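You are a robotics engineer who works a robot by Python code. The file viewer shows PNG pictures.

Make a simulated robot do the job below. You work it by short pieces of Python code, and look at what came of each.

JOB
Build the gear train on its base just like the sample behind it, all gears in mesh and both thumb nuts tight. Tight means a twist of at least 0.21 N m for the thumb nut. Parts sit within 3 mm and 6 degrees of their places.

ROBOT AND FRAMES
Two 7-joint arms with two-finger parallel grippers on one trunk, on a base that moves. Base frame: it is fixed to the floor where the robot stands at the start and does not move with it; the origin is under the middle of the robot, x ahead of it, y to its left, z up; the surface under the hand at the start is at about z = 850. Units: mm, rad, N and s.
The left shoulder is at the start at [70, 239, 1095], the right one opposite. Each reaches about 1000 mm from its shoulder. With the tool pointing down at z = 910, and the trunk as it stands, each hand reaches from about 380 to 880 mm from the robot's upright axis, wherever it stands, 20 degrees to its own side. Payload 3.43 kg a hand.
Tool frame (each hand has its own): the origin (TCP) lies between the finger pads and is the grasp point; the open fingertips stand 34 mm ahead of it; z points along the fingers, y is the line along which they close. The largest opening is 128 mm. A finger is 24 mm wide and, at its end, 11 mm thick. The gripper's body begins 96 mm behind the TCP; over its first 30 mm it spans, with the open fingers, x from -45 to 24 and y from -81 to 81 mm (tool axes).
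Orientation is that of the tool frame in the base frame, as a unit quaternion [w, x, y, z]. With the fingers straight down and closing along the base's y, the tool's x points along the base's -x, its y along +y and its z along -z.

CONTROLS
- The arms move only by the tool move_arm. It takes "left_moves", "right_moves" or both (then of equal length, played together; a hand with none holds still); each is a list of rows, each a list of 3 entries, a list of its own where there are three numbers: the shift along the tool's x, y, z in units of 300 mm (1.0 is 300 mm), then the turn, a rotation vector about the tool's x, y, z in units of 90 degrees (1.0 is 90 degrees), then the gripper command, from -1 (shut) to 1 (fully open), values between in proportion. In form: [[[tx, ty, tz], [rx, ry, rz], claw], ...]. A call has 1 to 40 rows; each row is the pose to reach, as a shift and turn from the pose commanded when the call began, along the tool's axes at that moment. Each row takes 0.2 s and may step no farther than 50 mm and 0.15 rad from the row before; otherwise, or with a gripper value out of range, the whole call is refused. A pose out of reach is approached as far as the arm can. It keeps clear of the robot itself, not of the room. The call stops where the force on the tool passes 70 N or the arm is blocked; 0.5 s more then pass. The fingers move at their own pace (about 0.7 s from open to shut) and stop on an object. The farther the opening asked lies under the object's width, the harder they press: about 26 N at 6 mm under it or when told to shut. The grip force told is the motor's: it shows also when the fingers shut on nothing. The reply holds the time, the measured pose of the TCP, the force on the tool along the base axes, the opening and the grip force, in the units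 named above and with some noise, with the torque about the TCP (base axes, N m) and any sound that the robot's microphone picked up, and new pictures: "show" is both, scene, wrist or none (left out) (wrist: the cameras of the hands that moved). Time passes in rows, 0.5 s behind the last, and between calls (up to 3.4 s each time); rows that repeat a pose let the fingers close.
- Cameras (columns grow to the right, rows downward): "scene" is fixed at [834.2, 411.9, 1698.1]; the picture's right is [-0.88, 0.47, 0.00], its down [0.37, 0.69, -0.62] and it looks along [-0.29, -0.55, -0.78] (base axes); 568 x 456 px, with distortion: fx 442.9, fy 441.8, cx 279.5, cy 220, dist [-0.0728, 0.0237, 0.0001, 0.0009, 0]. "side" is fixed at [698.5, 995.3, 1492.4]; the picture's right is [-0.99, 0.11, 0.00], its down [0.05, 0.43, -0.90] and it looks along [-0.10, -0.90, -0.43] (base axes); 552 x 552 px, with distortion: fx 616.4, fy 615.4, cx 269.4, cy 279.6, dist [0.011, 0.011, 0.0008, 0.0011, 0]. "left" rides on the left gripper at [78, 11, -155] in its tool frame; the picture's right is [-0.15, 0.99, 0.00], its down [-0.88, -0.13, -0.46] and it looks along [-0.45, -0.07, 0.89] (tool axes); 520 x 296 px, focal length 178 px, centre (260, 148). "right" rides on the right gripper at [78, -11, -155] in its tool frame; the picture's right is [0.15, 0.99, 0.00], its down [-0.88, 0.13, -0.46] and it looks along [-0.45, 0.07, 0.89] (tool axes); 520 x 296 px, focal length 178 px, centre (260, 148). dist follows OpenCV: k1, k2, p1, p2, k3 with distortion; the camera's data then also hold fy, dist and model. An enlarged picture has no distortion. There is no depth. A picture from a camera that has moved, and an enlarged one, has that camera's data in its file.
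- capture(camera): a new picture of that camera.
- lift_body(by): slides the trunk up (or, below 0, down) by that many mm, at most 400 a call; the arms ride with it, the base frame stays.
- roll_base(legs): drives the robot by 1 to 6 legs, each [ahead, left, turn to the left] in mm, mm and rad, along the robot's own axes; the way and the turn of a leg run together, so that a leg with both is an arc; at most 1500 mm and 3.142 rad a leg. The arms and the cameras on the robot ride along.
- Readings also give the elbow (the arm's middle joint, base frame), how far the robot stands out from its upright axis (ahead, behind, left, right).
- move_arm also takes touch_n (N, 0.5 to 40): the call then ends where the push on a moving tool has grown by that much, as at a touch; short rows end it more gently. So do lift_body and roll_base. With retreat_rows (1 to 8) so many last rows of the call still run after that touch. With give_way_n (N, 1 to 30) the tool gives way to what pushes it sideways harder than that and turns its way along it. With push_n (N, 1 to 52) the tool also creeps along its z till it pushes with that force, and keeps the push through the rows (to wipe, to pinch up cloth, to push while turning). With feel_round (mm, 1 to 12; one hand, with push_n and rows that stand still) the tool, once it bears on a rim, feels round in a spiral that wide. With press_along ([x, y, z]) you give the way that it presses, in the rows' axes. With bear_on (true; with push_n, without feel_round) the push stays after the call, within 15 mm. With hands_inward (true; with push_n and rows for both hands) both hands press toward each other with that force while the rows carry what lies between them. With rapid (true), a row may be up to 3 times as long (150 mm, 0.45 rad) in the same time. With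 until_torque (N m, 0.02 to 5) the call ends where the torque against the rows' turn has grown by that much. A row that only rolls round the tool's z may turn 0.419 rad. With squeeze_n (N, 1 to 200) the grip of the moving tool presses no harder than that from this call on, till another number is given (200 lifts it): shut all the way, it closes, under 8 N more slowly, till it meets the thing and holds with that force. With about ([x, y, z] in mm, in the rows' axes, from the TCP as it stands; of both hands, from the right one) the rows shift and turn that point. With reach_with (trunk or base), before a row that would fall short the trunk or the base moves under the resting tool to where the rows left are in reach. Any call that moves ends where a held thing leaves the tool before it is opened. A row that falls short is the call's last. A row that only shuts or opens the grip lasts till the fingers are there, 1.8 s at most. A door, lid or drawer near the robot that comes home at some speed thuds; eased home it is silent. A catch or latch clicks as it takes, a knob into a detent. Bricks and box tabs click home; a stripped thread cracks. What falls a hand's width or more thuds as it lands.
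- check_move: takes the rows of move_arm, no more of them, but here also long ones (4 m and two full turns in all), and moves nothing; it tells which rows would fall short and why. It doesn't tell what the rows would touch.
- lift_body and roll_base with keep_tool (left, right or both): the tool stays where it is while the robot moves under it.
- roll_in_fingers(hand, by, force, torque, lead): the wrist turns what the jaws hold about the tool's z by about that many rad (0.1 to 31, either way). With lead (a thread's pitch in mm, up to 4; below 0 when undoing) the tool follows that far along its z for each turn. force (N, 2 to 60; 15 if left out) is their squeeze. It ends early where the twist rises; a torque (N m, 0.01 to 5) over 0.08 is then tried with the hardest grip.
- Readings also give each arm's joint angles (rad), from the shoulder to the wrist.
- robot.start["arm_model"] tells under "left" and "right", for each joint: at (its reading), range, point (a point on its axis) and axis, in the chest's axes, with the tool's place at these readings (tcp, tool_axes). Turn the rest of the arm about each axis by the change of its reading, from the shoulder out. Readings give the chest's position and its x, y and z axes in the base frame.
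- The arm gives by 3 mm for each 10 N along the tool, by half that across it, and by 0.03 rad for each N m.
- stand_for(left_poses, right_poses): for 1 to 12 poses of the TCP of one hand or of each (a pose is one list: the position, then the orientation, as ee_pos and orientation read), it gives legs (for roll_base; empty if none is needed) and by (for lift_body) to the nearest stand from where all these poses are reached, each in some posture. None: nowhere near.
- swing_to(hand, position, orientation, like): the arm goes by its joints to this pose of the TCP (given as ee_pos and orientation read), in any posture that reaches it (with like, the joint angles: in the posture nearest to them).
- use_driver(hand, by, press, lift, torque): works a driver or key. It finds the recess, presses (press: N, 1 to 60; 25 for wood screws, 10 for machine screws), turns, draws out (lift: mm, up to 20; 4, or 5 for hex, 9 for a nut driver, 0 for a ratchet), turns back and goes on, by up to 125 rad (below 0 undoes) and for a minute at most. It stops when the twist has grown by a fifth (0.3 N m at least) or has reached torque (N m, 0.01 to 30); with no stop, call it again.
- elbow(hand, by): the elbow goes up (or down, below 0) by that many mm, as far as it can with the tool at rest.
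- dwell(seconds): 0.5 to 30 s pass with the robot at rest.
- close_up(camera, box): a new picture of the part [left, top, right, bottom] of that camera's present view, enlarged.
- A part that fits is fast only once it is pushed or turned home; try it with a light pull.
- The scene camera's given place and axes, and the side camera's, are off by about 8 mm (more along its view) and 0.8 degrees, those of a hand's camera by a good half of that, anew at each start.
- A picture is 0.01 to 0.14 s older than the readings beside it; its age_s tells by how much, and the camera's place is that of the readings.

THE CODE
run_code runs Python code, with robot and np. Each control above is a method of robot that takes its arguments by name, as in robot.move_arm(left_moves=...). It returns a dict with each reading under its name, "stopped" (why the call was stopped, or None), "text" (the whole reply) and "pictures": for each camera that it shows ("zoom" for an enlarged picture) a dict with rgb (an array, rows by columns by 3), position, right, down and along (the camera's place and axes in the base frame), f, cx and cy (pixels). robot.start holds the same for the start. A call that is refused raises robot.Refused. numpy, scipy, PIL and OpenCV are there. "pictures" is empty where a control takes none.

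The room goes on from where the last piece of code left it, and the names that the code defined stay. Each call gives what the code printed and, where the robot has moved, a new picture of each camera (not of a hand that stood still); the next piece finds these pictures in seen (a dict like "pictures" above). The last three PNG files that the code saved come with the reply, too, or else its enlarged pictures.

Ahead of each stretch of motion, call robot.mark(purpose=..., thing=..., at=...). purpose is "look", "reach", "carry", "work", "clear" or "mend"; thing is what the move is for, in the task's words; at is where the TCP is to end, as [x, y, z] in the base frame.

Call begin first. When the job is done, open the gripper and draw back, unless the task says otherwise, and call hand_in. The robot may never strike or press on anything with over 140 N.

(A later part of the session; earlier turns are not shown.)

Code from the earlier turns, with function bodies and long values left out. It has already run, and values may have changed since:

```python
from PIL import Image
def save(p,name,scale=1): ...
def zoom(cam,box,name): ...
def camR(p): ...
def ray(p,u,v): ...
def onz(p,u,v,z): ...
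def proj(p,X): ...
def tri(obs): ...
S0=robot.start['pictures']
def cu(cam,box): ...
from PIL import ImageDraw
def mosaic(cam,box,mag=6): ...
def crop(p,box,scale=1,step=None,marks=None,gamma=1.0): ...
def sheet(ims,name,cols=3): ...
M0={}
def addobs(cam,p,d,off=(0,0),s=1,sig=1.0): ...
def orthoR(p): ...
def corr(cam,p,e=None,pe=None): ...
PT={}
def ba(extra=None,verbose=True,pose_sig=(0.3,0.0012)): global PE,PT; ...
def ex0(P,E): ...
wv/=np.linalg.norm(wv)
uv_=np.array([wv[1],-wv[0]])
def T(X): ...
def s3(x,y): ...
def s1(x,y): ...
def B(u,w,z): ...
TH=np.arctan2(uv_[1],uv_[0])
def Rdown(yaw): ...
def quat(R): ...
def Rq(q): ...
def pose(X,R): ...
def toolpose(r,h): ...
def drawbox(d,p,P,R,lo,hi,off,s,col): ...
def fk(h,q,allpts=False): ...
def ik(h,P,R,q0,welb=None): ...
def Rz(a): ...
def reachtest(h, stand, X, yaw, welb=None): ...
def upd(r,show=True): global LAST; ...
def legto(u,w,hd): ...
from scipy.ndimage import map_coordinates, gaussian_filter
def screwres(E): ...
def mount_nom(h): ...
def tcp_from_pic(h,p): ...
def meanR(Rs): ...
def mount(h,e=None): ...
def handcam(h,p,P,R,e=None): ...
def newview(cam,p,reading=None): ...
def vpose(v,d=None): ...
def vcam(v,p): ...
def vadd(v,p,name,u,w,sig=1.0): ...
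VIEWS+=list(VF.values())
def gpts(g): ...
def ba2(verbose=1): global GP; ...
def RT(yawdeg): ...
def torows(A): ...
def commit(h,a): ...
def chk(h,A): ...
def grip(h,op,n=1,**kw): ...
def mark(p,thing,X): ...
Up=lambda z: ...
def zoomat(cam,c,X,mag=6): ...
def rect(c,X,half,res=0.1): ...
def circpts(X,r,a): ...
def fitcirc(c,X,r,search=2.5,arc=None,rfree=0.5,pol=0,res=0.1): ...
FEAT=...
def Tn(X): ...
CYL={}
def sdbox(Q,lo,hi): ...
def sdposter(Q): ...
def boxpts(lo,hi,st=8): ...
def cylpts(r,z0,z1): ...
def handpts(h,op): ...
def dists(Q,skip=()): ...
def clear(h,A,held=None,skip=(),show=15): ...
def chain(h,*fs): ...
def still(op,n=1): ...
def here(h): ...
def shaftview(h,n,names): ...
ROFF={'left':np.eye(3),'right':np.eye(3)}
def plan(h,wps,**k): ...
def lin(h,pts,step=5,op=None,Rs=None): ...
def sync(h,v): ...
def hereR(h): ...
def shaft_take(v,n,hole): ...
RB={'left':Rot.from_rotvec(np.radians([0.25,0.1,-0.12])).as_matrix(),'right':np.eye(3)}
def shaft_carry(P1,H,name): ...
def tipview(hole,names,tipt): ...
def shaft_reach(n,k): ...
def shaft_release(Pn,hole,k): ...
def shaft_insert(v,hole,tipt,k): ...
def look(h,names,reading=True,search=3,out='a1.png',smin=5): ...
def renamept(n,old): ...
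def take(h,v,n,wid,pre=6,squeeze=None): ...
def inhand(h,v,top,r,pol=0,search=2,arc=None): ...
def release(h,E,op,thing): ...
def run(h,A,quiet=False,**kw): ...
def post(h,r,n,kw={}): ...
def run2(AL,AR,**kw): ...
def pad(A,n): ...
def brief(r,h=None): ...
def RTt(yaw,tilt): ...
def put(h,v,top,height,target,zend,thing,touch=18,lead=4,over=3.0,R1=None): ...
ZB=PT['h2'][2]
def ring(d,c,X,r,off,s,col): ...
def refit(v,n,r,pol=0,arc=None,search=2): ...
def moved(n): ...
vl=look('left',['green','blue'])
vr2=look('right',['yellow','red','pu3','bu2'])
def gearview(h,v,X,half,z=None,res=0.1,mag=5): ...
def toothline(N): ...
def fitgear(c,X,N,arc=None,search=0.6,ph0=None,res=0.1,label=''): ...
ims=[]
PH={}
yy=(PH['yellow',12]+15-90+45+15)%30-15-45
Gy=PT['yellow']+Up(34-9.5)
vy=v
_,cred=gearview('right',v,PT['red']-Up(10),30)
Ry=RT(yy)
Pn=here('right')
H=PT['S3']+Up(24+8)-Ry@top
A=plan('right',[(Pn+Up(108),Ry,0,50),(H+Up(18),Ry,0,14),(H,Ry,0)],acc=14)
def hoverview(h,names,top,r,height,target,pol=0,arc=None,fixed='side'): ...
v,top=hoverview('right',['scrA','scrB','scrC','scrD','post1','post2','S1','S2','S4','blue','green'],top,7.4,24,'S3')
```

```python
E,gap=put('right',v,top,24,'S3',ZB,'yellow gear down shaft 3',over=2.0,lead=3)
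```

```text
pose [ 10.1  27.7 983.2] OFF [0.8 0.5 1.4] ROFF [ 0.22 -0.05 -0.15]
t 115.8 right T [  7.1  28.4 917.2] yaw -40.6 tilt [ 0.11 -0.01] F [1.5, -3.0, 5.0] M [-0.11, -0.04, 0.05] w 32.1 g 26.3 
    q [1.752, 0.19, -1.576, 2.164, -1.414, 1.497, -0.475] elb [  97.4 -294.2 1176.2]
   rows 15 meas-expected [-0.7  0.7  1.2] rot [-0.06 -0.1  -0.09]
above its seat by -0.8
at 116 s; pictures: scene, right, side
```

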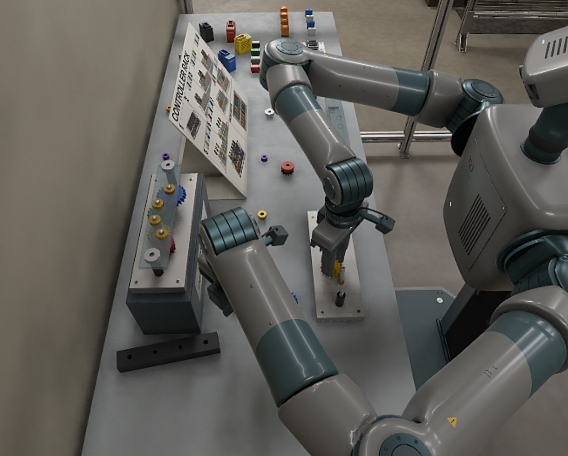

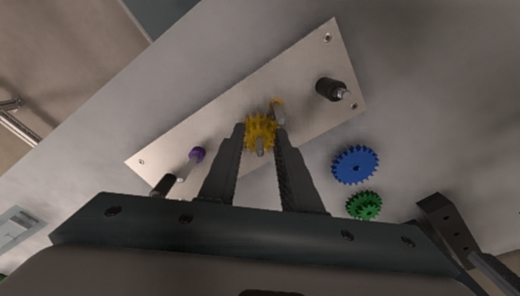

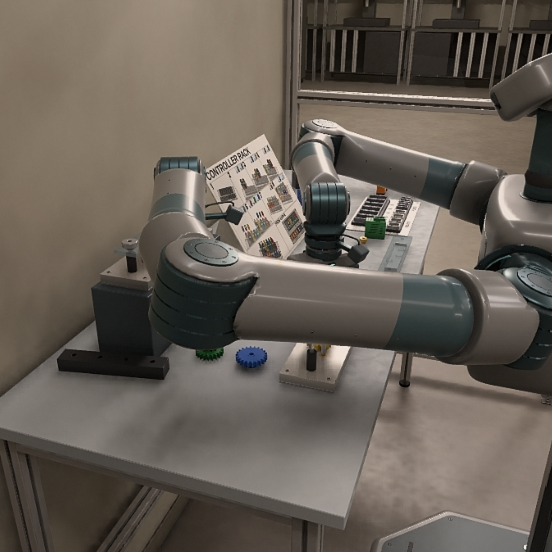

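```python
r=release('right',E,44,'yellow gear'); moved('S3')
v=look('right',['scrB','scrC','scrD','post1','post2','S1','S3','S4','blue','green']); VIEWS.append(v); ba2(0); P,R=sync('right',v); ROFF['right']=RB['right']
PT['Y']=np.array([*PT['h3'][:2],ZB+24]); CYL['Y']=17.3; PT['Yb']=PT['Y']-Up(12.8); CYL['Yb']=24.7
_,c=gearview('right',v,PT['Y']-Up(10),32)
PH['Y',12],Yc,I1=fitgear(c,PT['Y']-Up(0.8),12,search=0.9,label='Y'); PH['Y',18],Yc2,I2=fitgear(c,Yc-Up(12),18,arc=[(60,210)],search=0.3,label='Y')
ph,_,I3=fitgear(vcam(vy,cred),PT['red']-Up(23.2),12,arc=[(175,285)],search=0.3,label='red')
sheet([I1,I2,I3],'a2.png',3)
def ang(a,b): d=Tn(b)[0]-Tn(a)[0]; return np.degrees(np.arctan2(d[1],d[0]))
def meshphase(a,NA,phA,b,NB):
    al=ang(a,b); xA=((phA-al)%(360/NA))/(360/NA); return (al+180+(0.5-xA)*360/NB)%(360/NB)
def wrap(x,p): return (x+p/2)%p-p/2
want=meshphase(PT['h3'],18,PH['Y',18],PT['h4'],12); dl=wrap(want-PH['red',12],30); print('red wants',want,'turn',dl)
```

```text
t 116.4 right T [  7.3  28.3 915.9] yaw -40.6 tilt [-0.23  0.03] F [0.1, 0.4, 0.1] M [-0.04, -0.01, -0.01] w 44.2 g 0.1 
    q [1.749, 0.192, -1.576, 2.161, -1.408, 1.496, -0.48] elb [ 101.9 -296.3 1175.4]
   rows 2 meas-expected [-0.5  0.5 -2.1] rot [ 0.12  0.19 -0.09]
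scrB [ 0.5 -1.6] r2.02 s14.7; scrC [ 0.5 -1.1] r2.10 s9.6; scrD [ 0.3 -1.1] r2.10 s13.0; post1 [ 0.5 -2.9] r3.24 s1.5; post2 [ 0.4 -1.2] r2.92 s5.3; S1 [-0.1 -1.6] r2.45 s10.0; S3 [ 0.6 -0.9] r2.41 s6.5; S4 [ 0.3 -1.1] r2.53 s6.0; blue [ 0.6 -1. ] r4.23 s7.5; green [ 0.7 -1. ] r4.19 s7.6
pose [  6.9  28.5 916.1] OFF [-0.1  1.3 -0.5] ROFF [ 0.23  0.26 -0.14]
Y N 12 phase 4.5 off -0.5 0.3 s 5.6
Y N 18 phase 12.3 off -0.1 0.0 s 6.1
red N 12 phase 9.1 off 0.2 0.2 s 4.7
red wants 21.701435644824812 turn 12.901435644824812
at 116 s; pictures: scene, right, side, a1.png, a2.png
```

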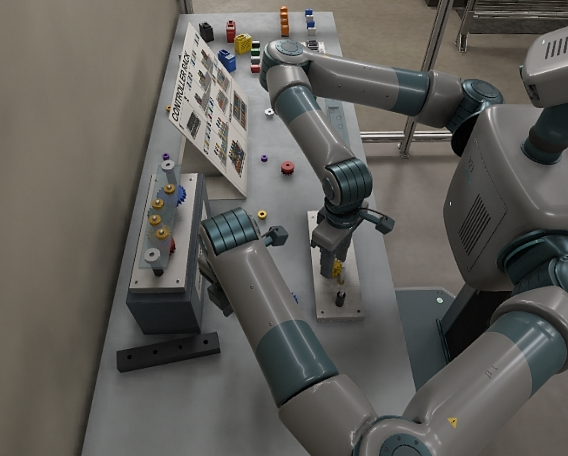

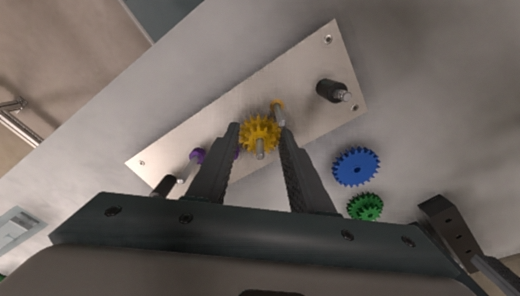

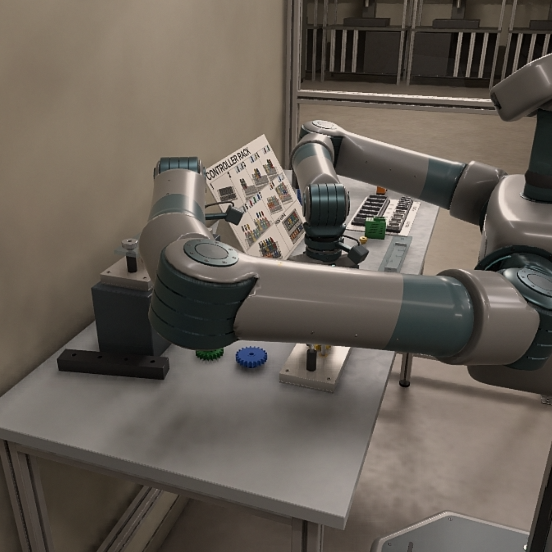

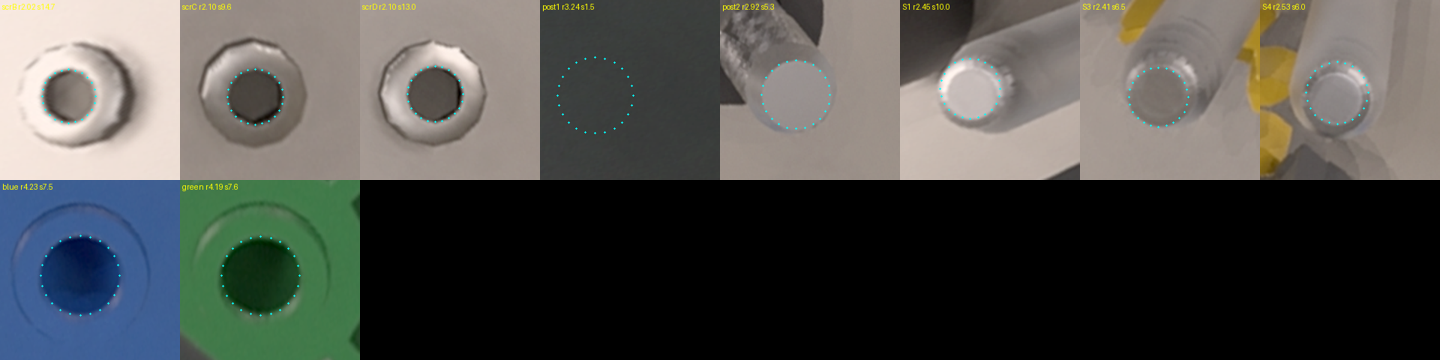

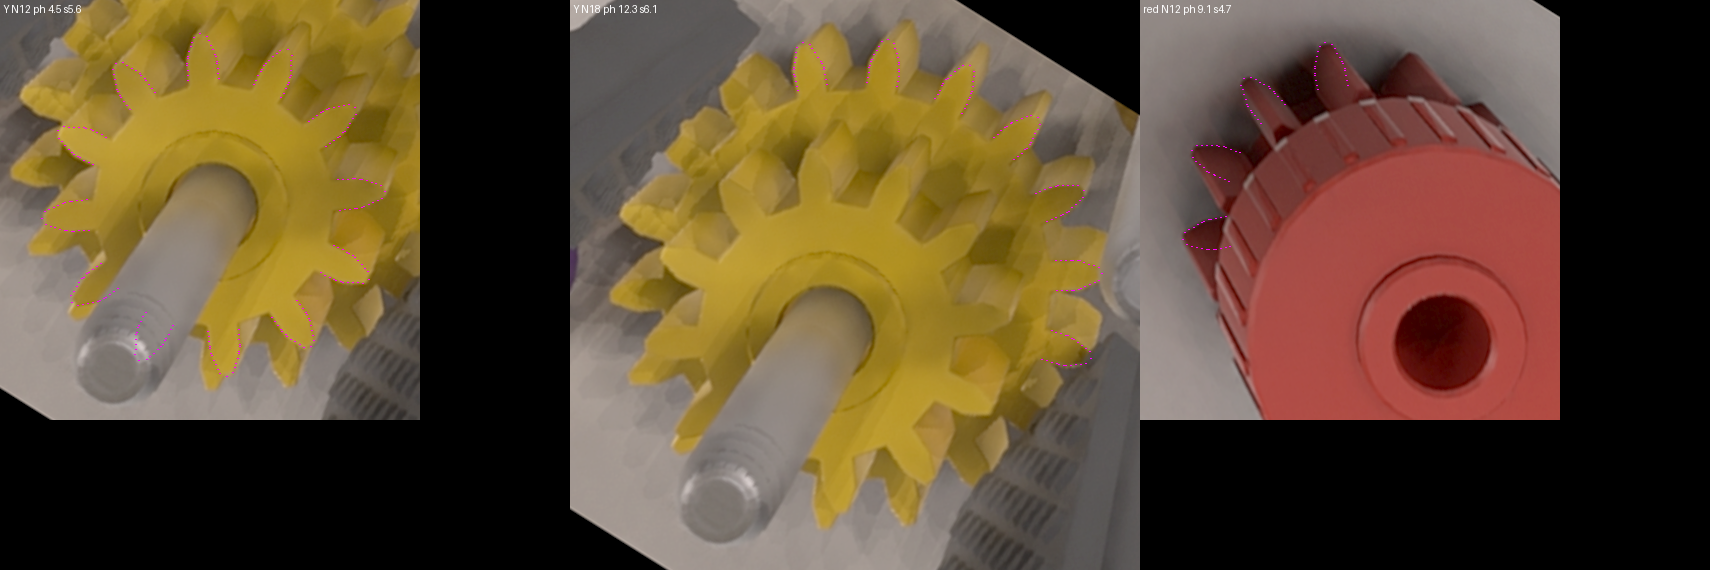

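```python
PH['red',12]=9.0
Rr_=RT(-60); G=PT['red']+Up(34-10); Pn=here('right')
A=plan('right',[(Pn+Up(72),RT(yy),44,22),(G+Up(85),Rr_,50,45),(G,Rr_,50)],vend=7)
CYL['red']=17.3
clear('right',A); mark('reach','red gear',G); r=run('right',A)
v=look('right',['red','pu3','bu1','scrA','scrB','post1','bu2','nut1'])
```

```text
clear 15 {'Yb': (1.9, 0.0), 'Y': (3.9, 0.0), 'red': (7.7, 15), 'P2': (8.3, 0.0), 'S2': (10.2, 2.4), 'base': (13.8, 0.0), 'table': (14.4, 15)} | every row is in reach
t 120.9 right T [  92.1 -300.3  899.4] yaw -60.3 tilt [-0.18 -0.18] F [0.9, -0.6, 0.0] M [0.0, -0.01, -0.03] w 49.6 g 0.1 
    q [1.663, 1.025, -1.56, 2.196, -1.482, 1.618, -0.929] elb [ -77.4 -594.2 1122.4]
   rows 15 meas-expected [-0.7  0.8  2.5] rot [-0.09  0.24 -0.28]
red [ 0.  -2.1] r4.51 s7.9; pu3 [ 0.  -2.2] r4.23 s9.6; bu1 [ 0.5 -1.8] r4.31 s8.1; scrA outside; scrB outside; post1 outside; bu2 [-1.4 -1.1] r4.95 s1.9; nut1 [-2.4  3.2] r4.11 s2.3
at 121 s; pictures: scene, right, side, a1.png
```

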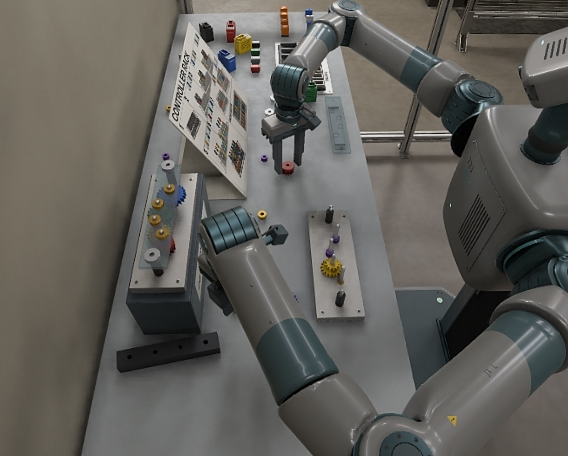

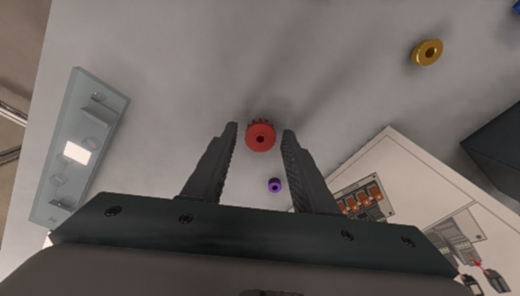

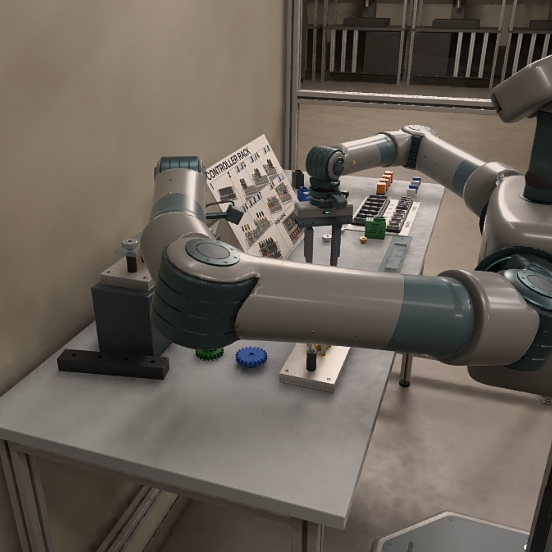

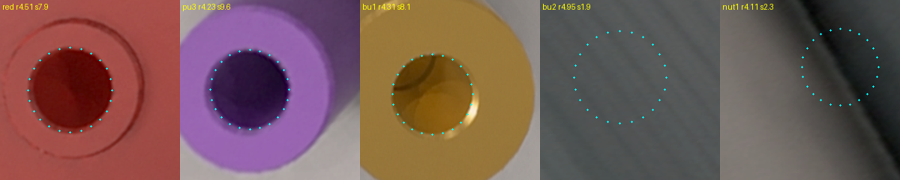

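```python
def take(h,v,n,wid,pre=6,squeeze=None,ztop=None,xtol=2.5):
    VIEWS.append(v); ba2(0); P,R=sync(h,v); c=vcam(v,v['z'][n]); u,w,_=v['obs'][n]
    Y=onz(c,u*c['f']+c['cx'],w*c['f']+c['cy'],PT[n][2]); top=R.T@(Y-P); print('top in tool',top)
    d=np.array([top[0] if abs(top[0])>xtol else 0,top[1],0 if ztop is None or abs(top[2]-ztop)<1 else top[2]-ztop]); kw={} if squeeze is None else dict(squeeze_n=squeeze)
    A=chain(h,lambda:lin(h,[P+R@d],5,op=wid+pre),lambda:still(0)) if np.abs(d).max()>0.7 else still(0)
    r=run(h,A,**kw); CYL.pop(n,None); moved(n); ROFF[h]=RB[h]
    return top-d
def intool(h,top,r,arc=None,pol=0):
    """part's top centre in the tool frame, from the held part on the table (height known)"""
    pass
top=take('right',v,'red',34,ztop=24.5)
v2=look('right',['pu3','bu1']); VIEWS.append(v2); ba2(0); P,R=vpose(v2)
X=P+R@top; X[2]=PT['red'][2]; top,im,z,c=inhand('right',v2,R.T@(X-P),16.7,arc=[(80,160),(260,340)])
ph,_,I=fitgear(c,P+R@top-Up(23.2),12,arc=[(80,165)],search=0.3,label='red'); sheet([im,I],'a2.png',2)
def yawof(R): return wrap(np.degrees(np.arctan2(-R[1,0],-R[0,0])-TH),360)
print(yawof(R))
```

```text
pose [  91.6 -300.2  899.3] OFF [-1.2  2.3  1.9] ROFF [-0.08  0.27 -0.2 ]
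top in tool [-1.129  0.871 25.963]
t 121.9 right T [  91.9 -299.4  898.6] yaw -60.4 tilt [-0.29 -0.15] F [-0.8, -0.1, 2.4] M [-0.01, 0.0, -0.04] w 31.9 g 26.1 
    q [1.662, 1.023, -1.56, 2.192, -1.482, 1.618, -0.929] elb [ -76.3 -594.3 1119.1]
   rows 2 meas-expected [-0.2  0.6  0.8] rot [-0.01  0.32 -0.36]
pu3 [-0.1 -0.1] r4.23 s9.9; bu1 [0.1 0.3] r4.31 s8.1
in hand [-0.57 -0.   25.37] r 16.92 s 6.1
red N 12 phase 9.4 off 0.2 -0.5 s 4.8
-60.376947352035046
at 122 s; pictures: scene, right, side, a1.png, a2.png
```

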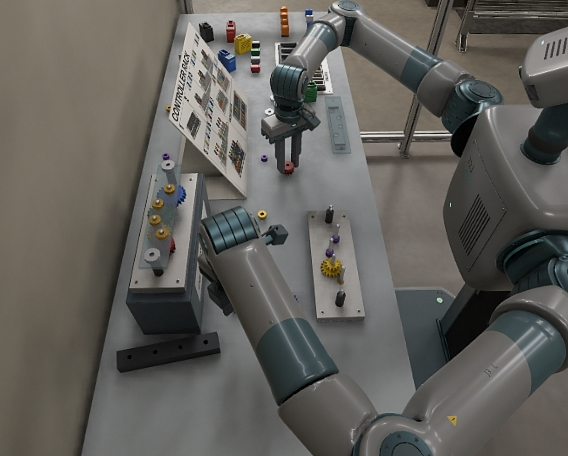

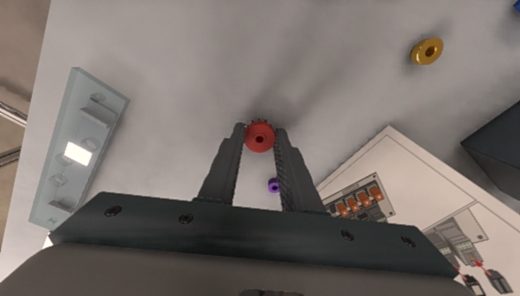

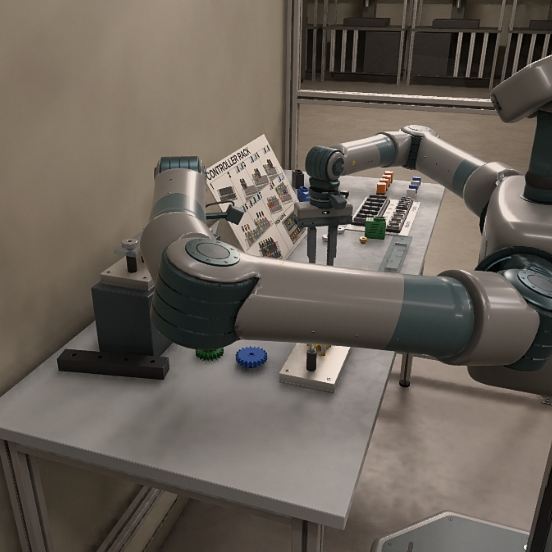

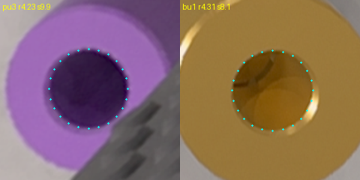

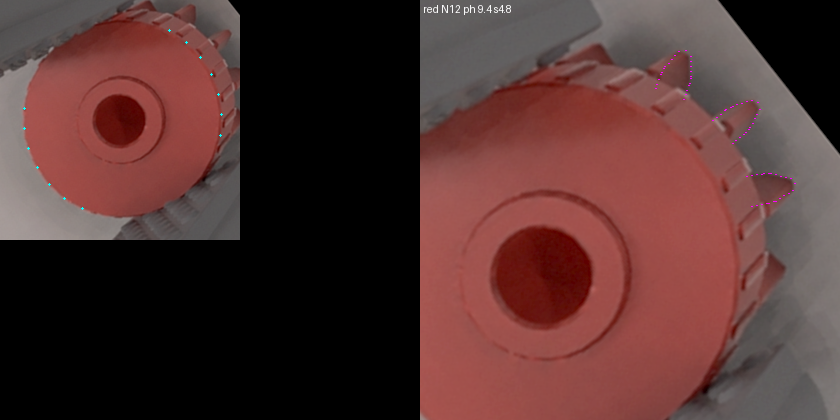

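```python
yp=-60.4+wrap(want-9.2,30); Rp=RT(yp+0.2); top[0]=-0.9
Pn=here('right'); H=PT['S4']+Up(24+8)-Rp@top
A=plan('right',[(Pn+Up(108),hereR('right'),0,50),(H+Up(18),Rp,0,14),(H,Rp,0)],acc=14)
clear('right',A,held=(34,cylpts(17,24,49)),skip=('table',))
mark('carry','red gear to shaft 4',H); r=run('right',A)
v,top=hoverview('right',['scrA','scrB','scrC','scrD','post1','post2','S1','S2','blue','green'],top,4.4,24,'S4',pol=1,fixed='scene')
P,R=vpose(v); print('yaw',yawof(R),'wanted',yp)
```

```text
clear 15 {} | every row is in reach
t 126.2 right T [ -9.1  61.5 984.6] yaw -47.7 tilt [-0.34  0.07] F [0.0, 0.2, -0.3] M [0.02, -0.01, 0.0] w 31.9 g 26.0 
    q [1.873, 0.113, -1.489, 2.084, -1.251, 1.522, -0.342] elb [  86.7 -264.1 1228.3]
   rows 15 meas-expected [ 0.2  0.8 -0.3] rot [ 0.21  0.28 -0.04]
scrA [-3.3 -2.2] r1.66 s4.4; scrB [ 0.3 -2.6] r1.98 s13.6; scrC [ 0.  -1.4] r2.10 s10.8; scrD [-0.2 -1.7] r2.06 s12.9; post1 [ 0.3 -2.4] r2.84 s8.0; post2 [ 0.4 -1.5] r3.24 s5.9; S1 [ 0.3 -2.3] r2.49 s9.6; S2 [1.1 0.5] r2.77 s1.8; blue [ 0.1 -1.4] r4.27 s7.7; green [ 0.3 -1.1] r4.19 s7.7
in hand [-1.07  0.06 25.37] r 4.34 s 5.6
bottom-target [0.4 0.1 7.4]
yaw -47.84043235648576 wanted -47.89856435517518
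at 126 s; pictures: scene, right, side, a1.png, a2.png
```

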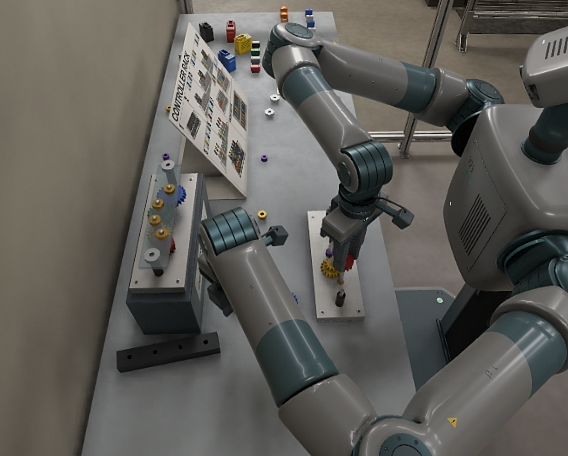

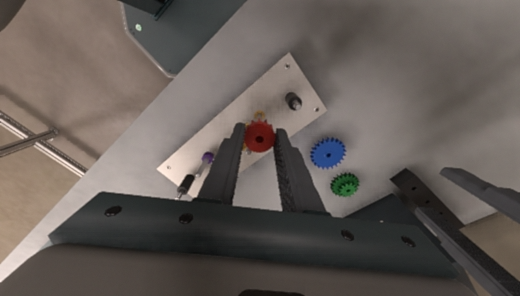

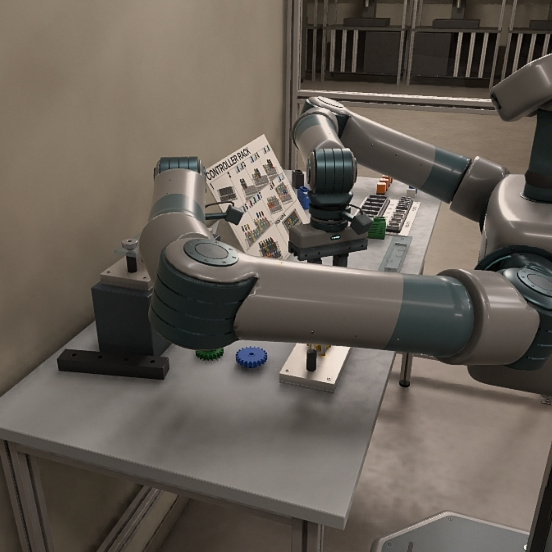

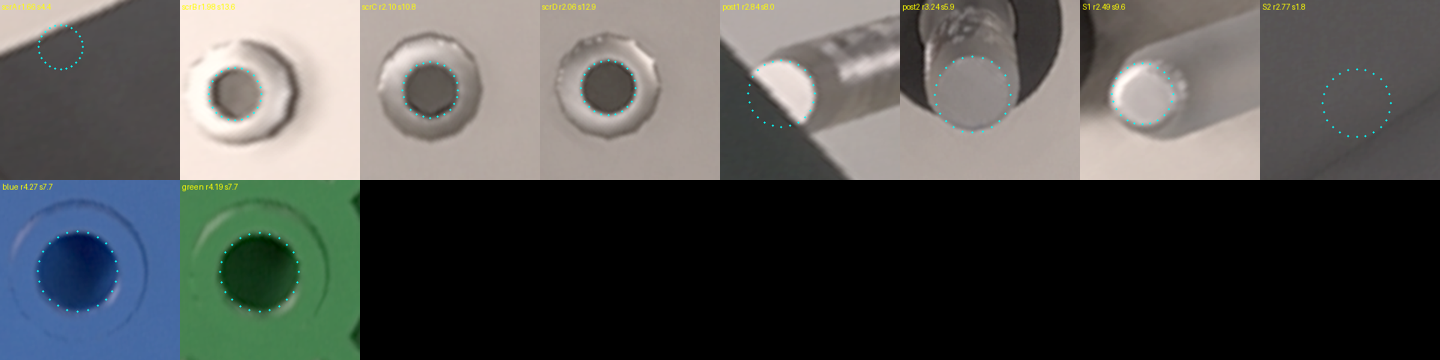

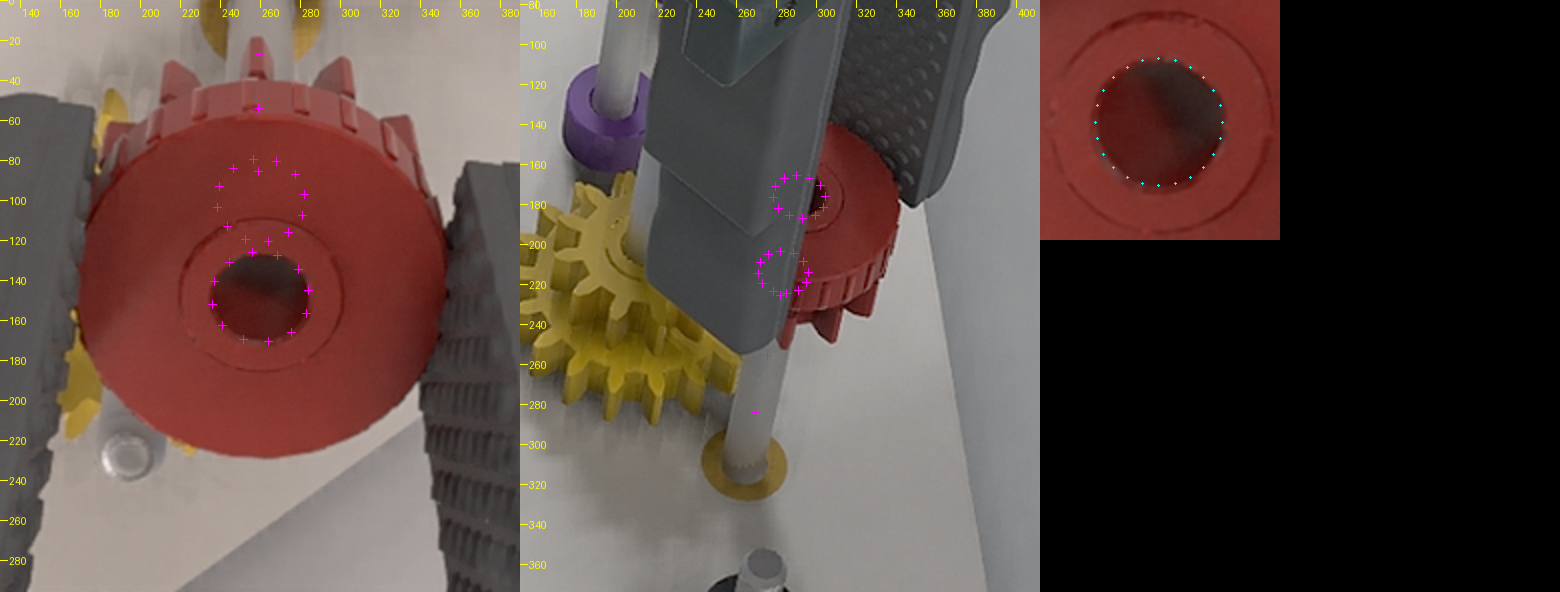

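```python
zs=zoomat('scene',corr('scene',S0['scene']),PT['Y']); cz=corr('scene',zs)
ph,_,I=fitgear(cz,PT['Y']-Up(12.8),18,arc=[(0,115)],search=0.6,label='Y'); I.save('a1.png')
if abs(wrap(ph-PH['Y',18],20))<1.5:
    E,gap=put('right',v,top,24,'S4',ZB,'red gear down shaft 4, into mesh',over=2.0,lead=3,touch=14)
```

```text
Y N 18 phase 13.1 off -0.8 -0.5 s 7.4
pose [ -8.6  60.7 984.7] OFF [-1.   2.2  1.7] ROFF [ 0.23  0.23 -0.14]
t 129.8 right T [ -8.8  62.  926.8] yaw -47.9 tilt [-0.56  0.11] F [-1.8, 1.7, -1.4] M [0.16, 0.06, -0.01] w 31.9 g 26.2 
    q [1.799, 0.106, -1.576, 2.119, -1.361, 1.464, -0.316] elb [  95.8 -261.4 1193. ]
  >> ["stopped in row 15 (right hand): the force on the tool changed by as much as was asked; the commanded pose now lies on the row's line, as far along as the tool got"]
   rows 15 meas-expected [0. 0. 0.] rot [ 0.34  0.46 -0.2 ]
above its seat by 8.4
at 130 s; pictures: scene, right, side, a1.png
```

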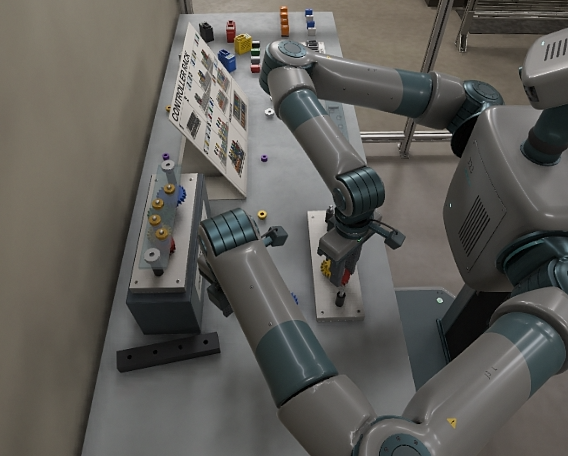

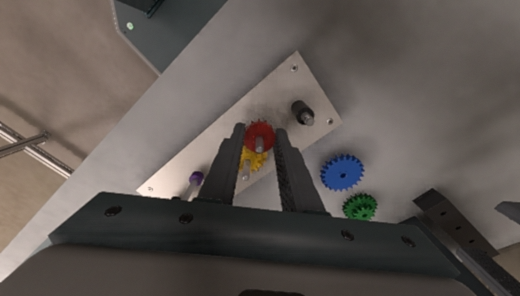

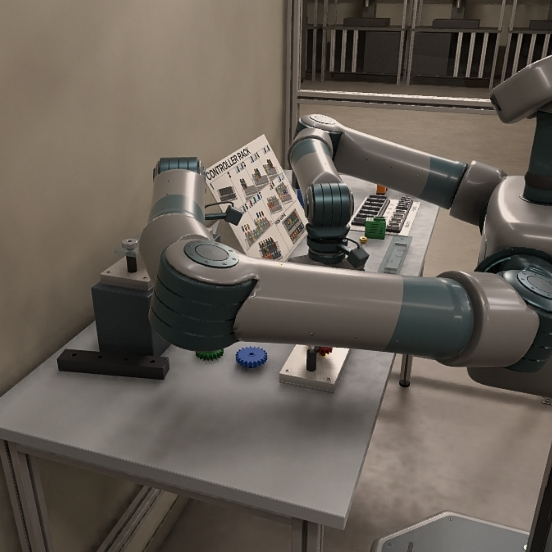

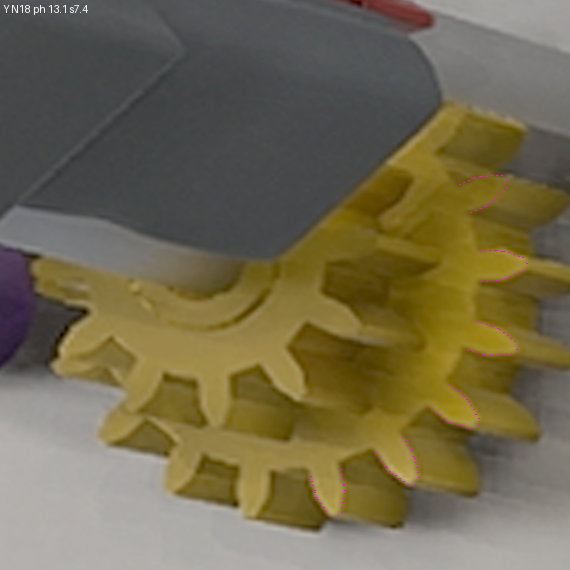

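```python
v=look('right',['scrB','scrC','scrD','post2','S1','blue','green']); VIEWS.append(v); ba2(0); P,R=vpose(v); print(T(P),yawof(R))
t,im,z,c=inhand('right',v,top,7.3,search=3)
print('red top',T(P+R@t),'seat',ZB+24)
m=mosaic('right',[215,105,305,190]); c=vcam(v,m)
zs=zoomat('scene',corr('scene',S0['scene']),PT['Y']); zd=zoomat('side',corr('side',S0['side']),PT['h4'])
sheet([crop(m,[0,0,m['rgb'].shape[1],m['rgb'].shape[0]],1.6,gamma=0.6),crop(zs,[180,130,420,370],3.4,gamma=0.6)],'a2.png',2); crop(zd,[156,156,396,396],3.4,gamma=0.6).save('a3.png')
```

```text
scrB [-0.1 -0.8] r1.98 s14.6; scrC [0.2 0. ] r2.10 s10.2; scrD [-0.1  0. ] r2.06 s13.5; post2 [ 0.3 -0.1] r3.08 s5.7; S1 [-2.1  2.7] r2.89 s1.5; blue [0.5 0. ] r4.27 s7.9; green [0.9 0. ] r4.19 s7.9
[ -8.2  60.9 927. ] -47.86614941139001
in hand [-3.46  1.46 25.34] r 6.88 s 3.7
red top [ -5.1  59.4 901.6] seat 893.0182304453563
at 130 s; pictures: a1.png, a2.png, a3.png
```

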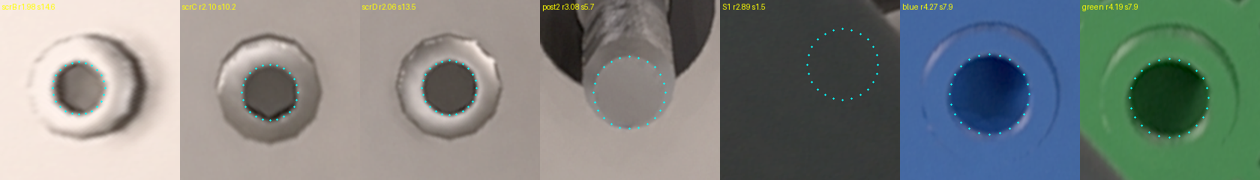

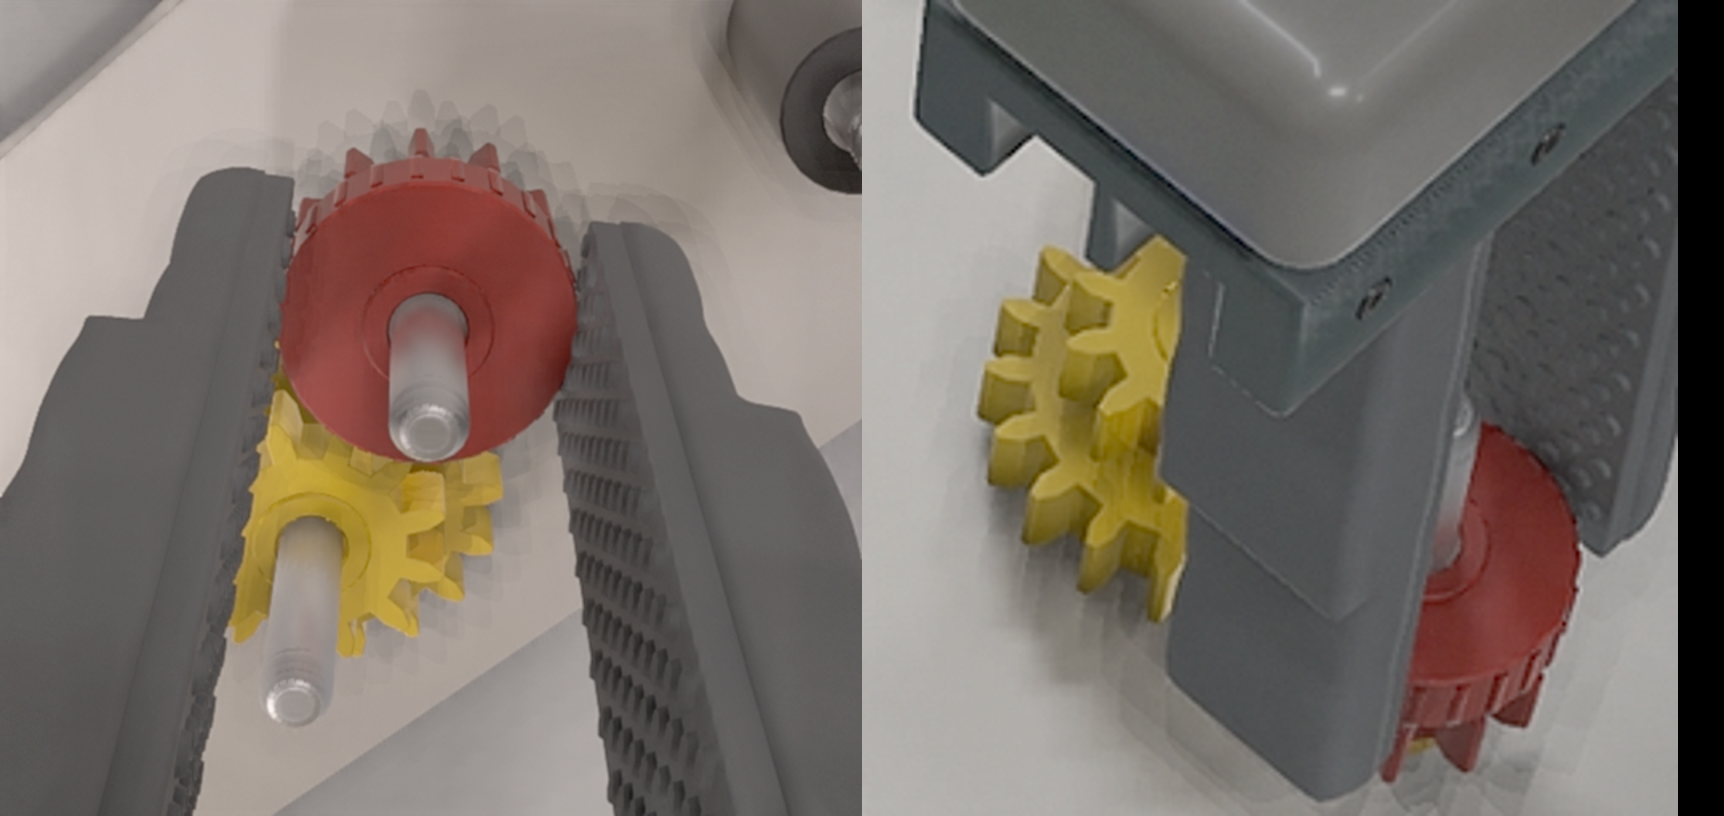

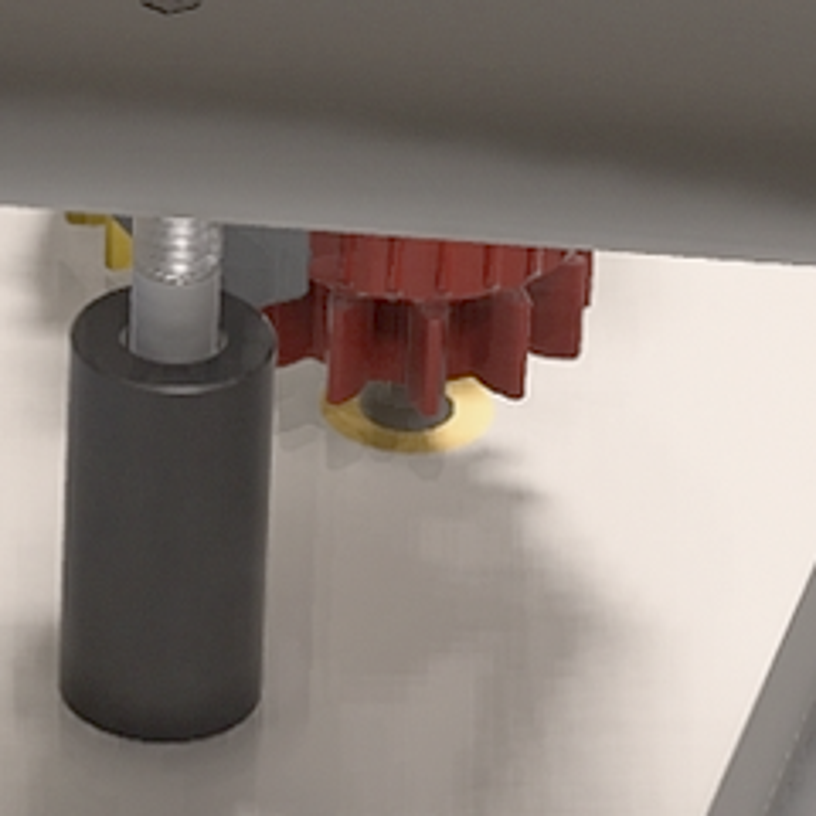

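```python
p12,Yc,I1=fitgear(c,PT['Y']-Up(0.8),12,arc=[(-60,130)],search=0.9,label='Y')
p18,Yc2,I2=fitgear(c,Yc-Up(12),18,arc=[(0,70)],search=0.3,label='Y')
Xr=P+R@top
pr,Rc,I3=fitgear(c,Xr-Up(23.2),12,arc=[(90,180)],search=0.3,label='red')
print(T(Yc),T(Rc))
def drawgears(gs,name,s=10):
    I=Image.new('RGB',(900,900),(255,255,255)); d=ImageDraw.Draw(I); c0=np.mean([Tn(g[0])[0][:2] for g in gs],0)
    for X,N,ph,col in gs:
        rt=1.25*N+2.2; rr=1.25*N-3; pr_=[(rr,-1.52),(rr+2.3,-1.5),(rr+3,-1.38),(rt,-.5),(rt,.5),(rr+3,1.38),(rr+2.3,1.5),(rr,1.52)]; pts=[]
        for k in range(N):
            a=np.radians(ph+360/N*k)
            for x,y in pr_:
                q=Tn(X)[0][:2]-c0+[x*np.cos(a)-y*np.sin(a),x*np.sin(a)+y*np.cos(a)]; pts.append((450+q[1]*s,450+q[0]*s))
        d.line(pts+pts[:1],fill=col,width=2)
    return I
sheet([I1,I2,I3],'a1.png',3); drawgears([(Yc,18,p18,(200,160,0)),(Xr,12,pr,(200,0,0))],'').save('a2.png')
```

```text
Y N 12 phase 4.0 off -0.9 0.7 s 4.9
Y N 18 phase 12.8 off 0.4 -0.5 s 6.2
red N 12 phase 23.4 off 0.4 -0.4 s 6.2
[  8.8  27.8 892.2] [ -7.3  59.8 878.4]
at 130 s; pictures: a1.png, a2.png
```

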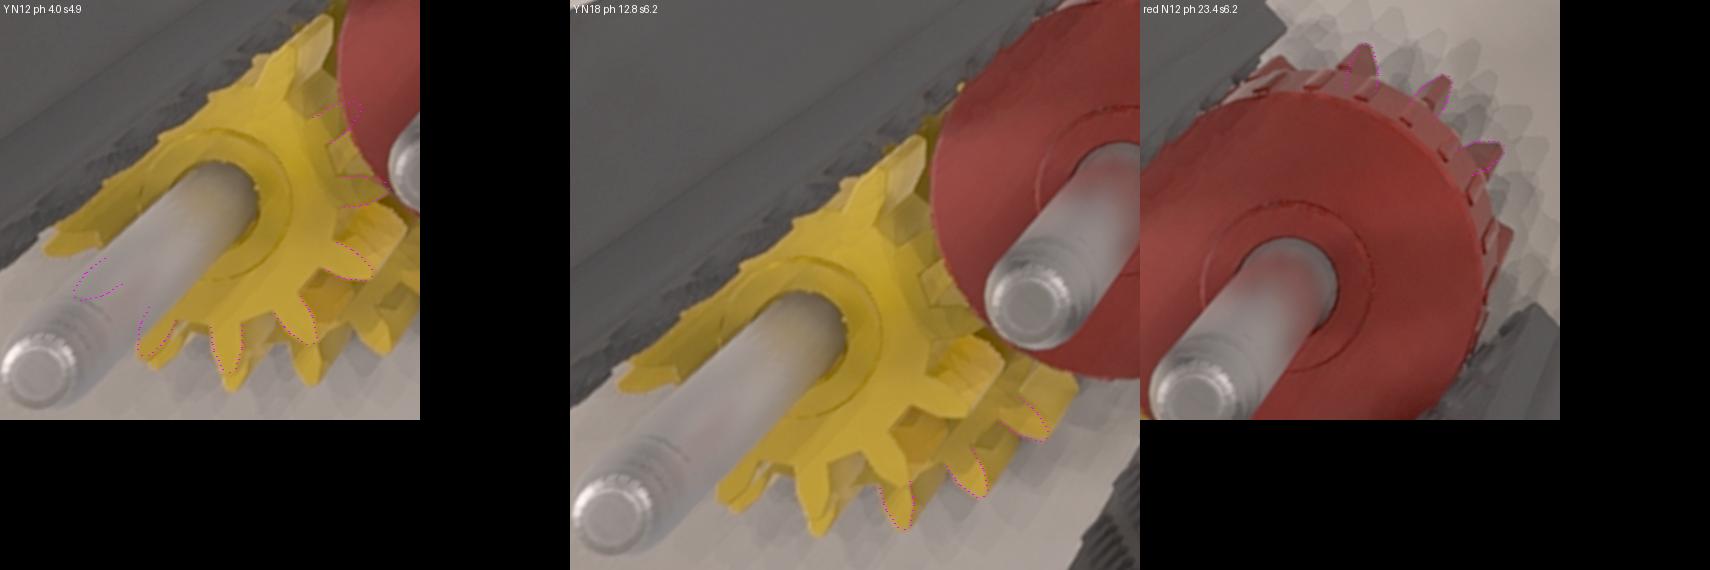

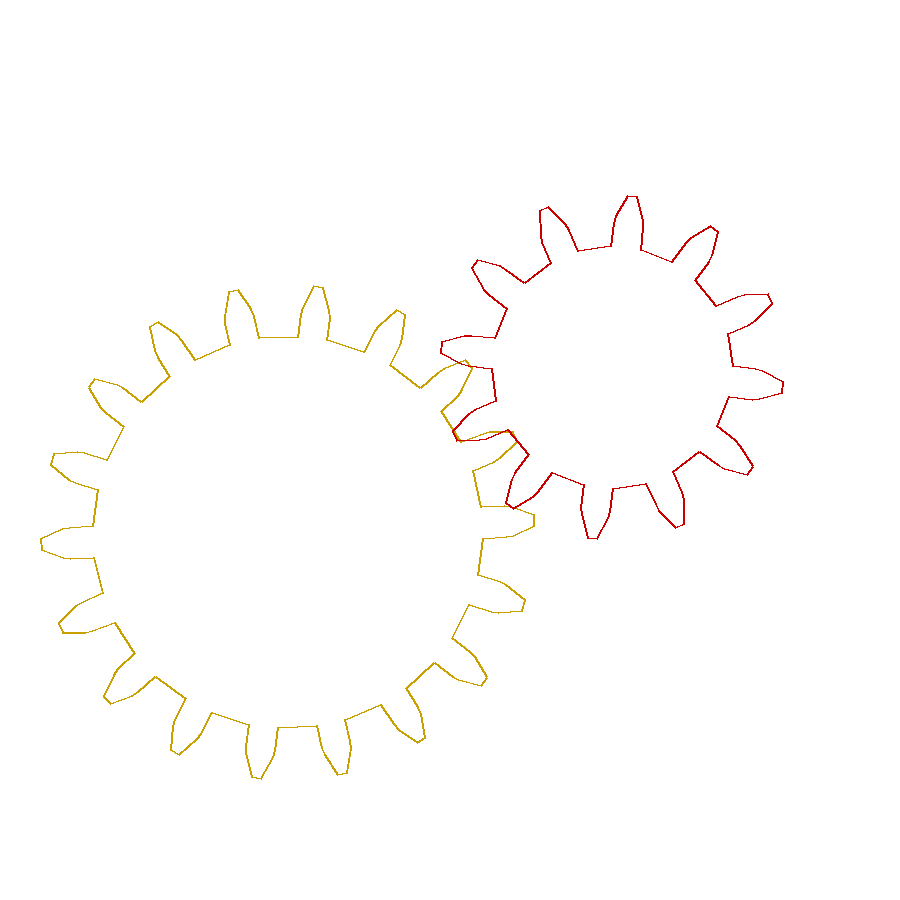

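```python
print(meshphase(Yc2,18,12.6,Xr,12))
P,R=sync('right',v); R1=Rz(np.radians(-3.2))@RT(yawof(R)); X=P+R@top; X[:2]=(X[:2]+PT['h4'][:2])/2
P1=X-R1@top; E=P1.copy(); E[2]+=ZB+24-X[2]
mark('work','turn the red gear into mesh',E)
r=run('right',lin('right',[P1+Up(2.5),P1+Up(1),E-Up(2)],step=[3,3,3],Rs=[R1,R1,R1]),touch_n=12)
print(r['right_ee_pos'][2]-E[2])
```

```text
18.991234723205423
pose [ -8.2  60.9 927. ] OFF [-0.9  1.   1.9] ROFF [ 0.4   0.42 -0.17]
t 131.6 right T [ -9.2  62.1 926.7] yaw -51.0 tilt [ 0.26 -0.41] F [-1.9, 0.8, 0.5] M [0.12, 0.07, 0.0] w 31.9 g 25.3 
    q [1.806, 0.098, -1.581, 2.122, -1.367, 1.466, -0.251] elb [  94.6 -257.9 1195.8]
  >> ["stopped in row 6 (right hand): the force on the tool changed by as much as was asked; the commanded pose now lies on the row's line, as far along as the tool got"]
   rows 6 meas-expected [0. 0. 0.] rot [-0.08  0.36 -0.12]
8.309839055344582
at 132 s; pictures: scene, right, side
```

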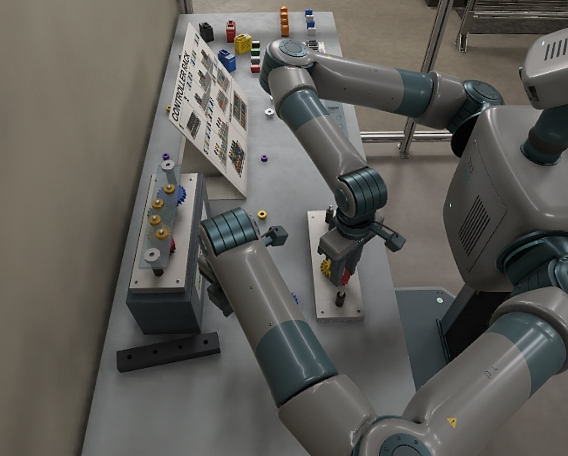

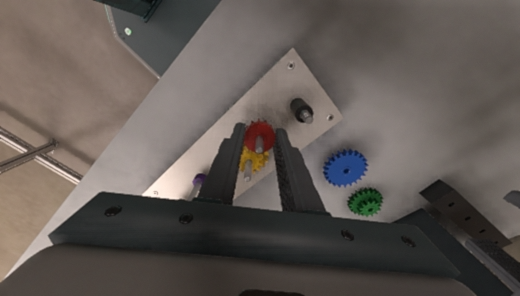

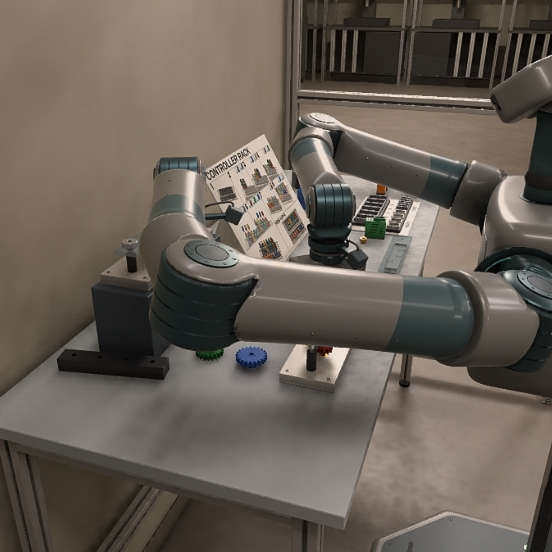

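```python
v=look('right',['scrB','scrC','scrD','post2','blue','green']); VIEWS.append(v); ba2(0); P,R=vpose(v); print(T(P),yawof(R))
m=mosaic('right',[215,105,305,190]); c=vcam(v,m); Xr=P+R@top
p12,Yc,I1=fitgear(c,PT['Y']-Up(0.8),12,arc=[(-20,80)],search=0.9,label='Y')
p18,Yc2,I2=fitgear(c,Yc-Up(12),18,arc=[(0,70)],search=0.3,label='Y')
pr,Rc,I3=fitgear(c,Xr-Up(22),12,arc=[(90,180)],search=0.3,label='red')
zs=zoomat('scene',corr('scene',S0['scene']),PT['Y']); cz=corr('scene',zs)
q18,Yc3,I4=fitgear(cz,PT['Y']-Up(12.8),18,arc=[(-60,60)],search=0.9,label='Y scene')
q12,Yc4,I5=fitgear(cz,PT['Y']-Up(0.8),12,arc=[(-70,50)],search=0.9,label='Y scene')
sheet([I1,I2,I3,I4,I5],'a1.png',3)
zd=zoomat('side',corr('side',S0['side']),PT['h4']); cz=corr('side',zd)
a=np.radians(pr+30*np.arange(12)); a=a[(np.sin(a)>0.3)]
sheet([crop(zd,[226,216,346,306],7,gamma=0.6,marks=proj(cz,np.vstack([circpts(Xr-Up(23.2),17.2,a),circpts(Xr-Up(12),17.2,a)]))),crop(M0['side'],[590,720,750,830],6,gamma=0.6)],'a2.png',2)
```

```text
scrB [-0.4 -1.2] r1.98 s14.0; scrC [-0.2 -0.8] r2.10 s10.6; scrD [-0.3 -0.8] r2.06 s13.8; post2 [-0.2 -0.7] r3.08 s5.6; blue [-0.2 -0.7] r4.23 s7.7; green [-0.1 -0.8] r4.19 s8.1
[ -8.6  61.  926.8] -51.00388379117692
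Y N 12 phase 3.8 off -0.8 0.2 s 6.6
Y N 18 phase 12.6 off 0.5 -0.5 s 6.1
red N 12 phase 19.9 off 0.0 -0.3 s 6.5
Y scene N 18 phase 12.1 off -1.1 -0.8 s 7.7
Y scene N 12 phase 6.5 off -1.1 -1.0 s 6.1
at 132 s; pictures: a1.png, a2.png
```

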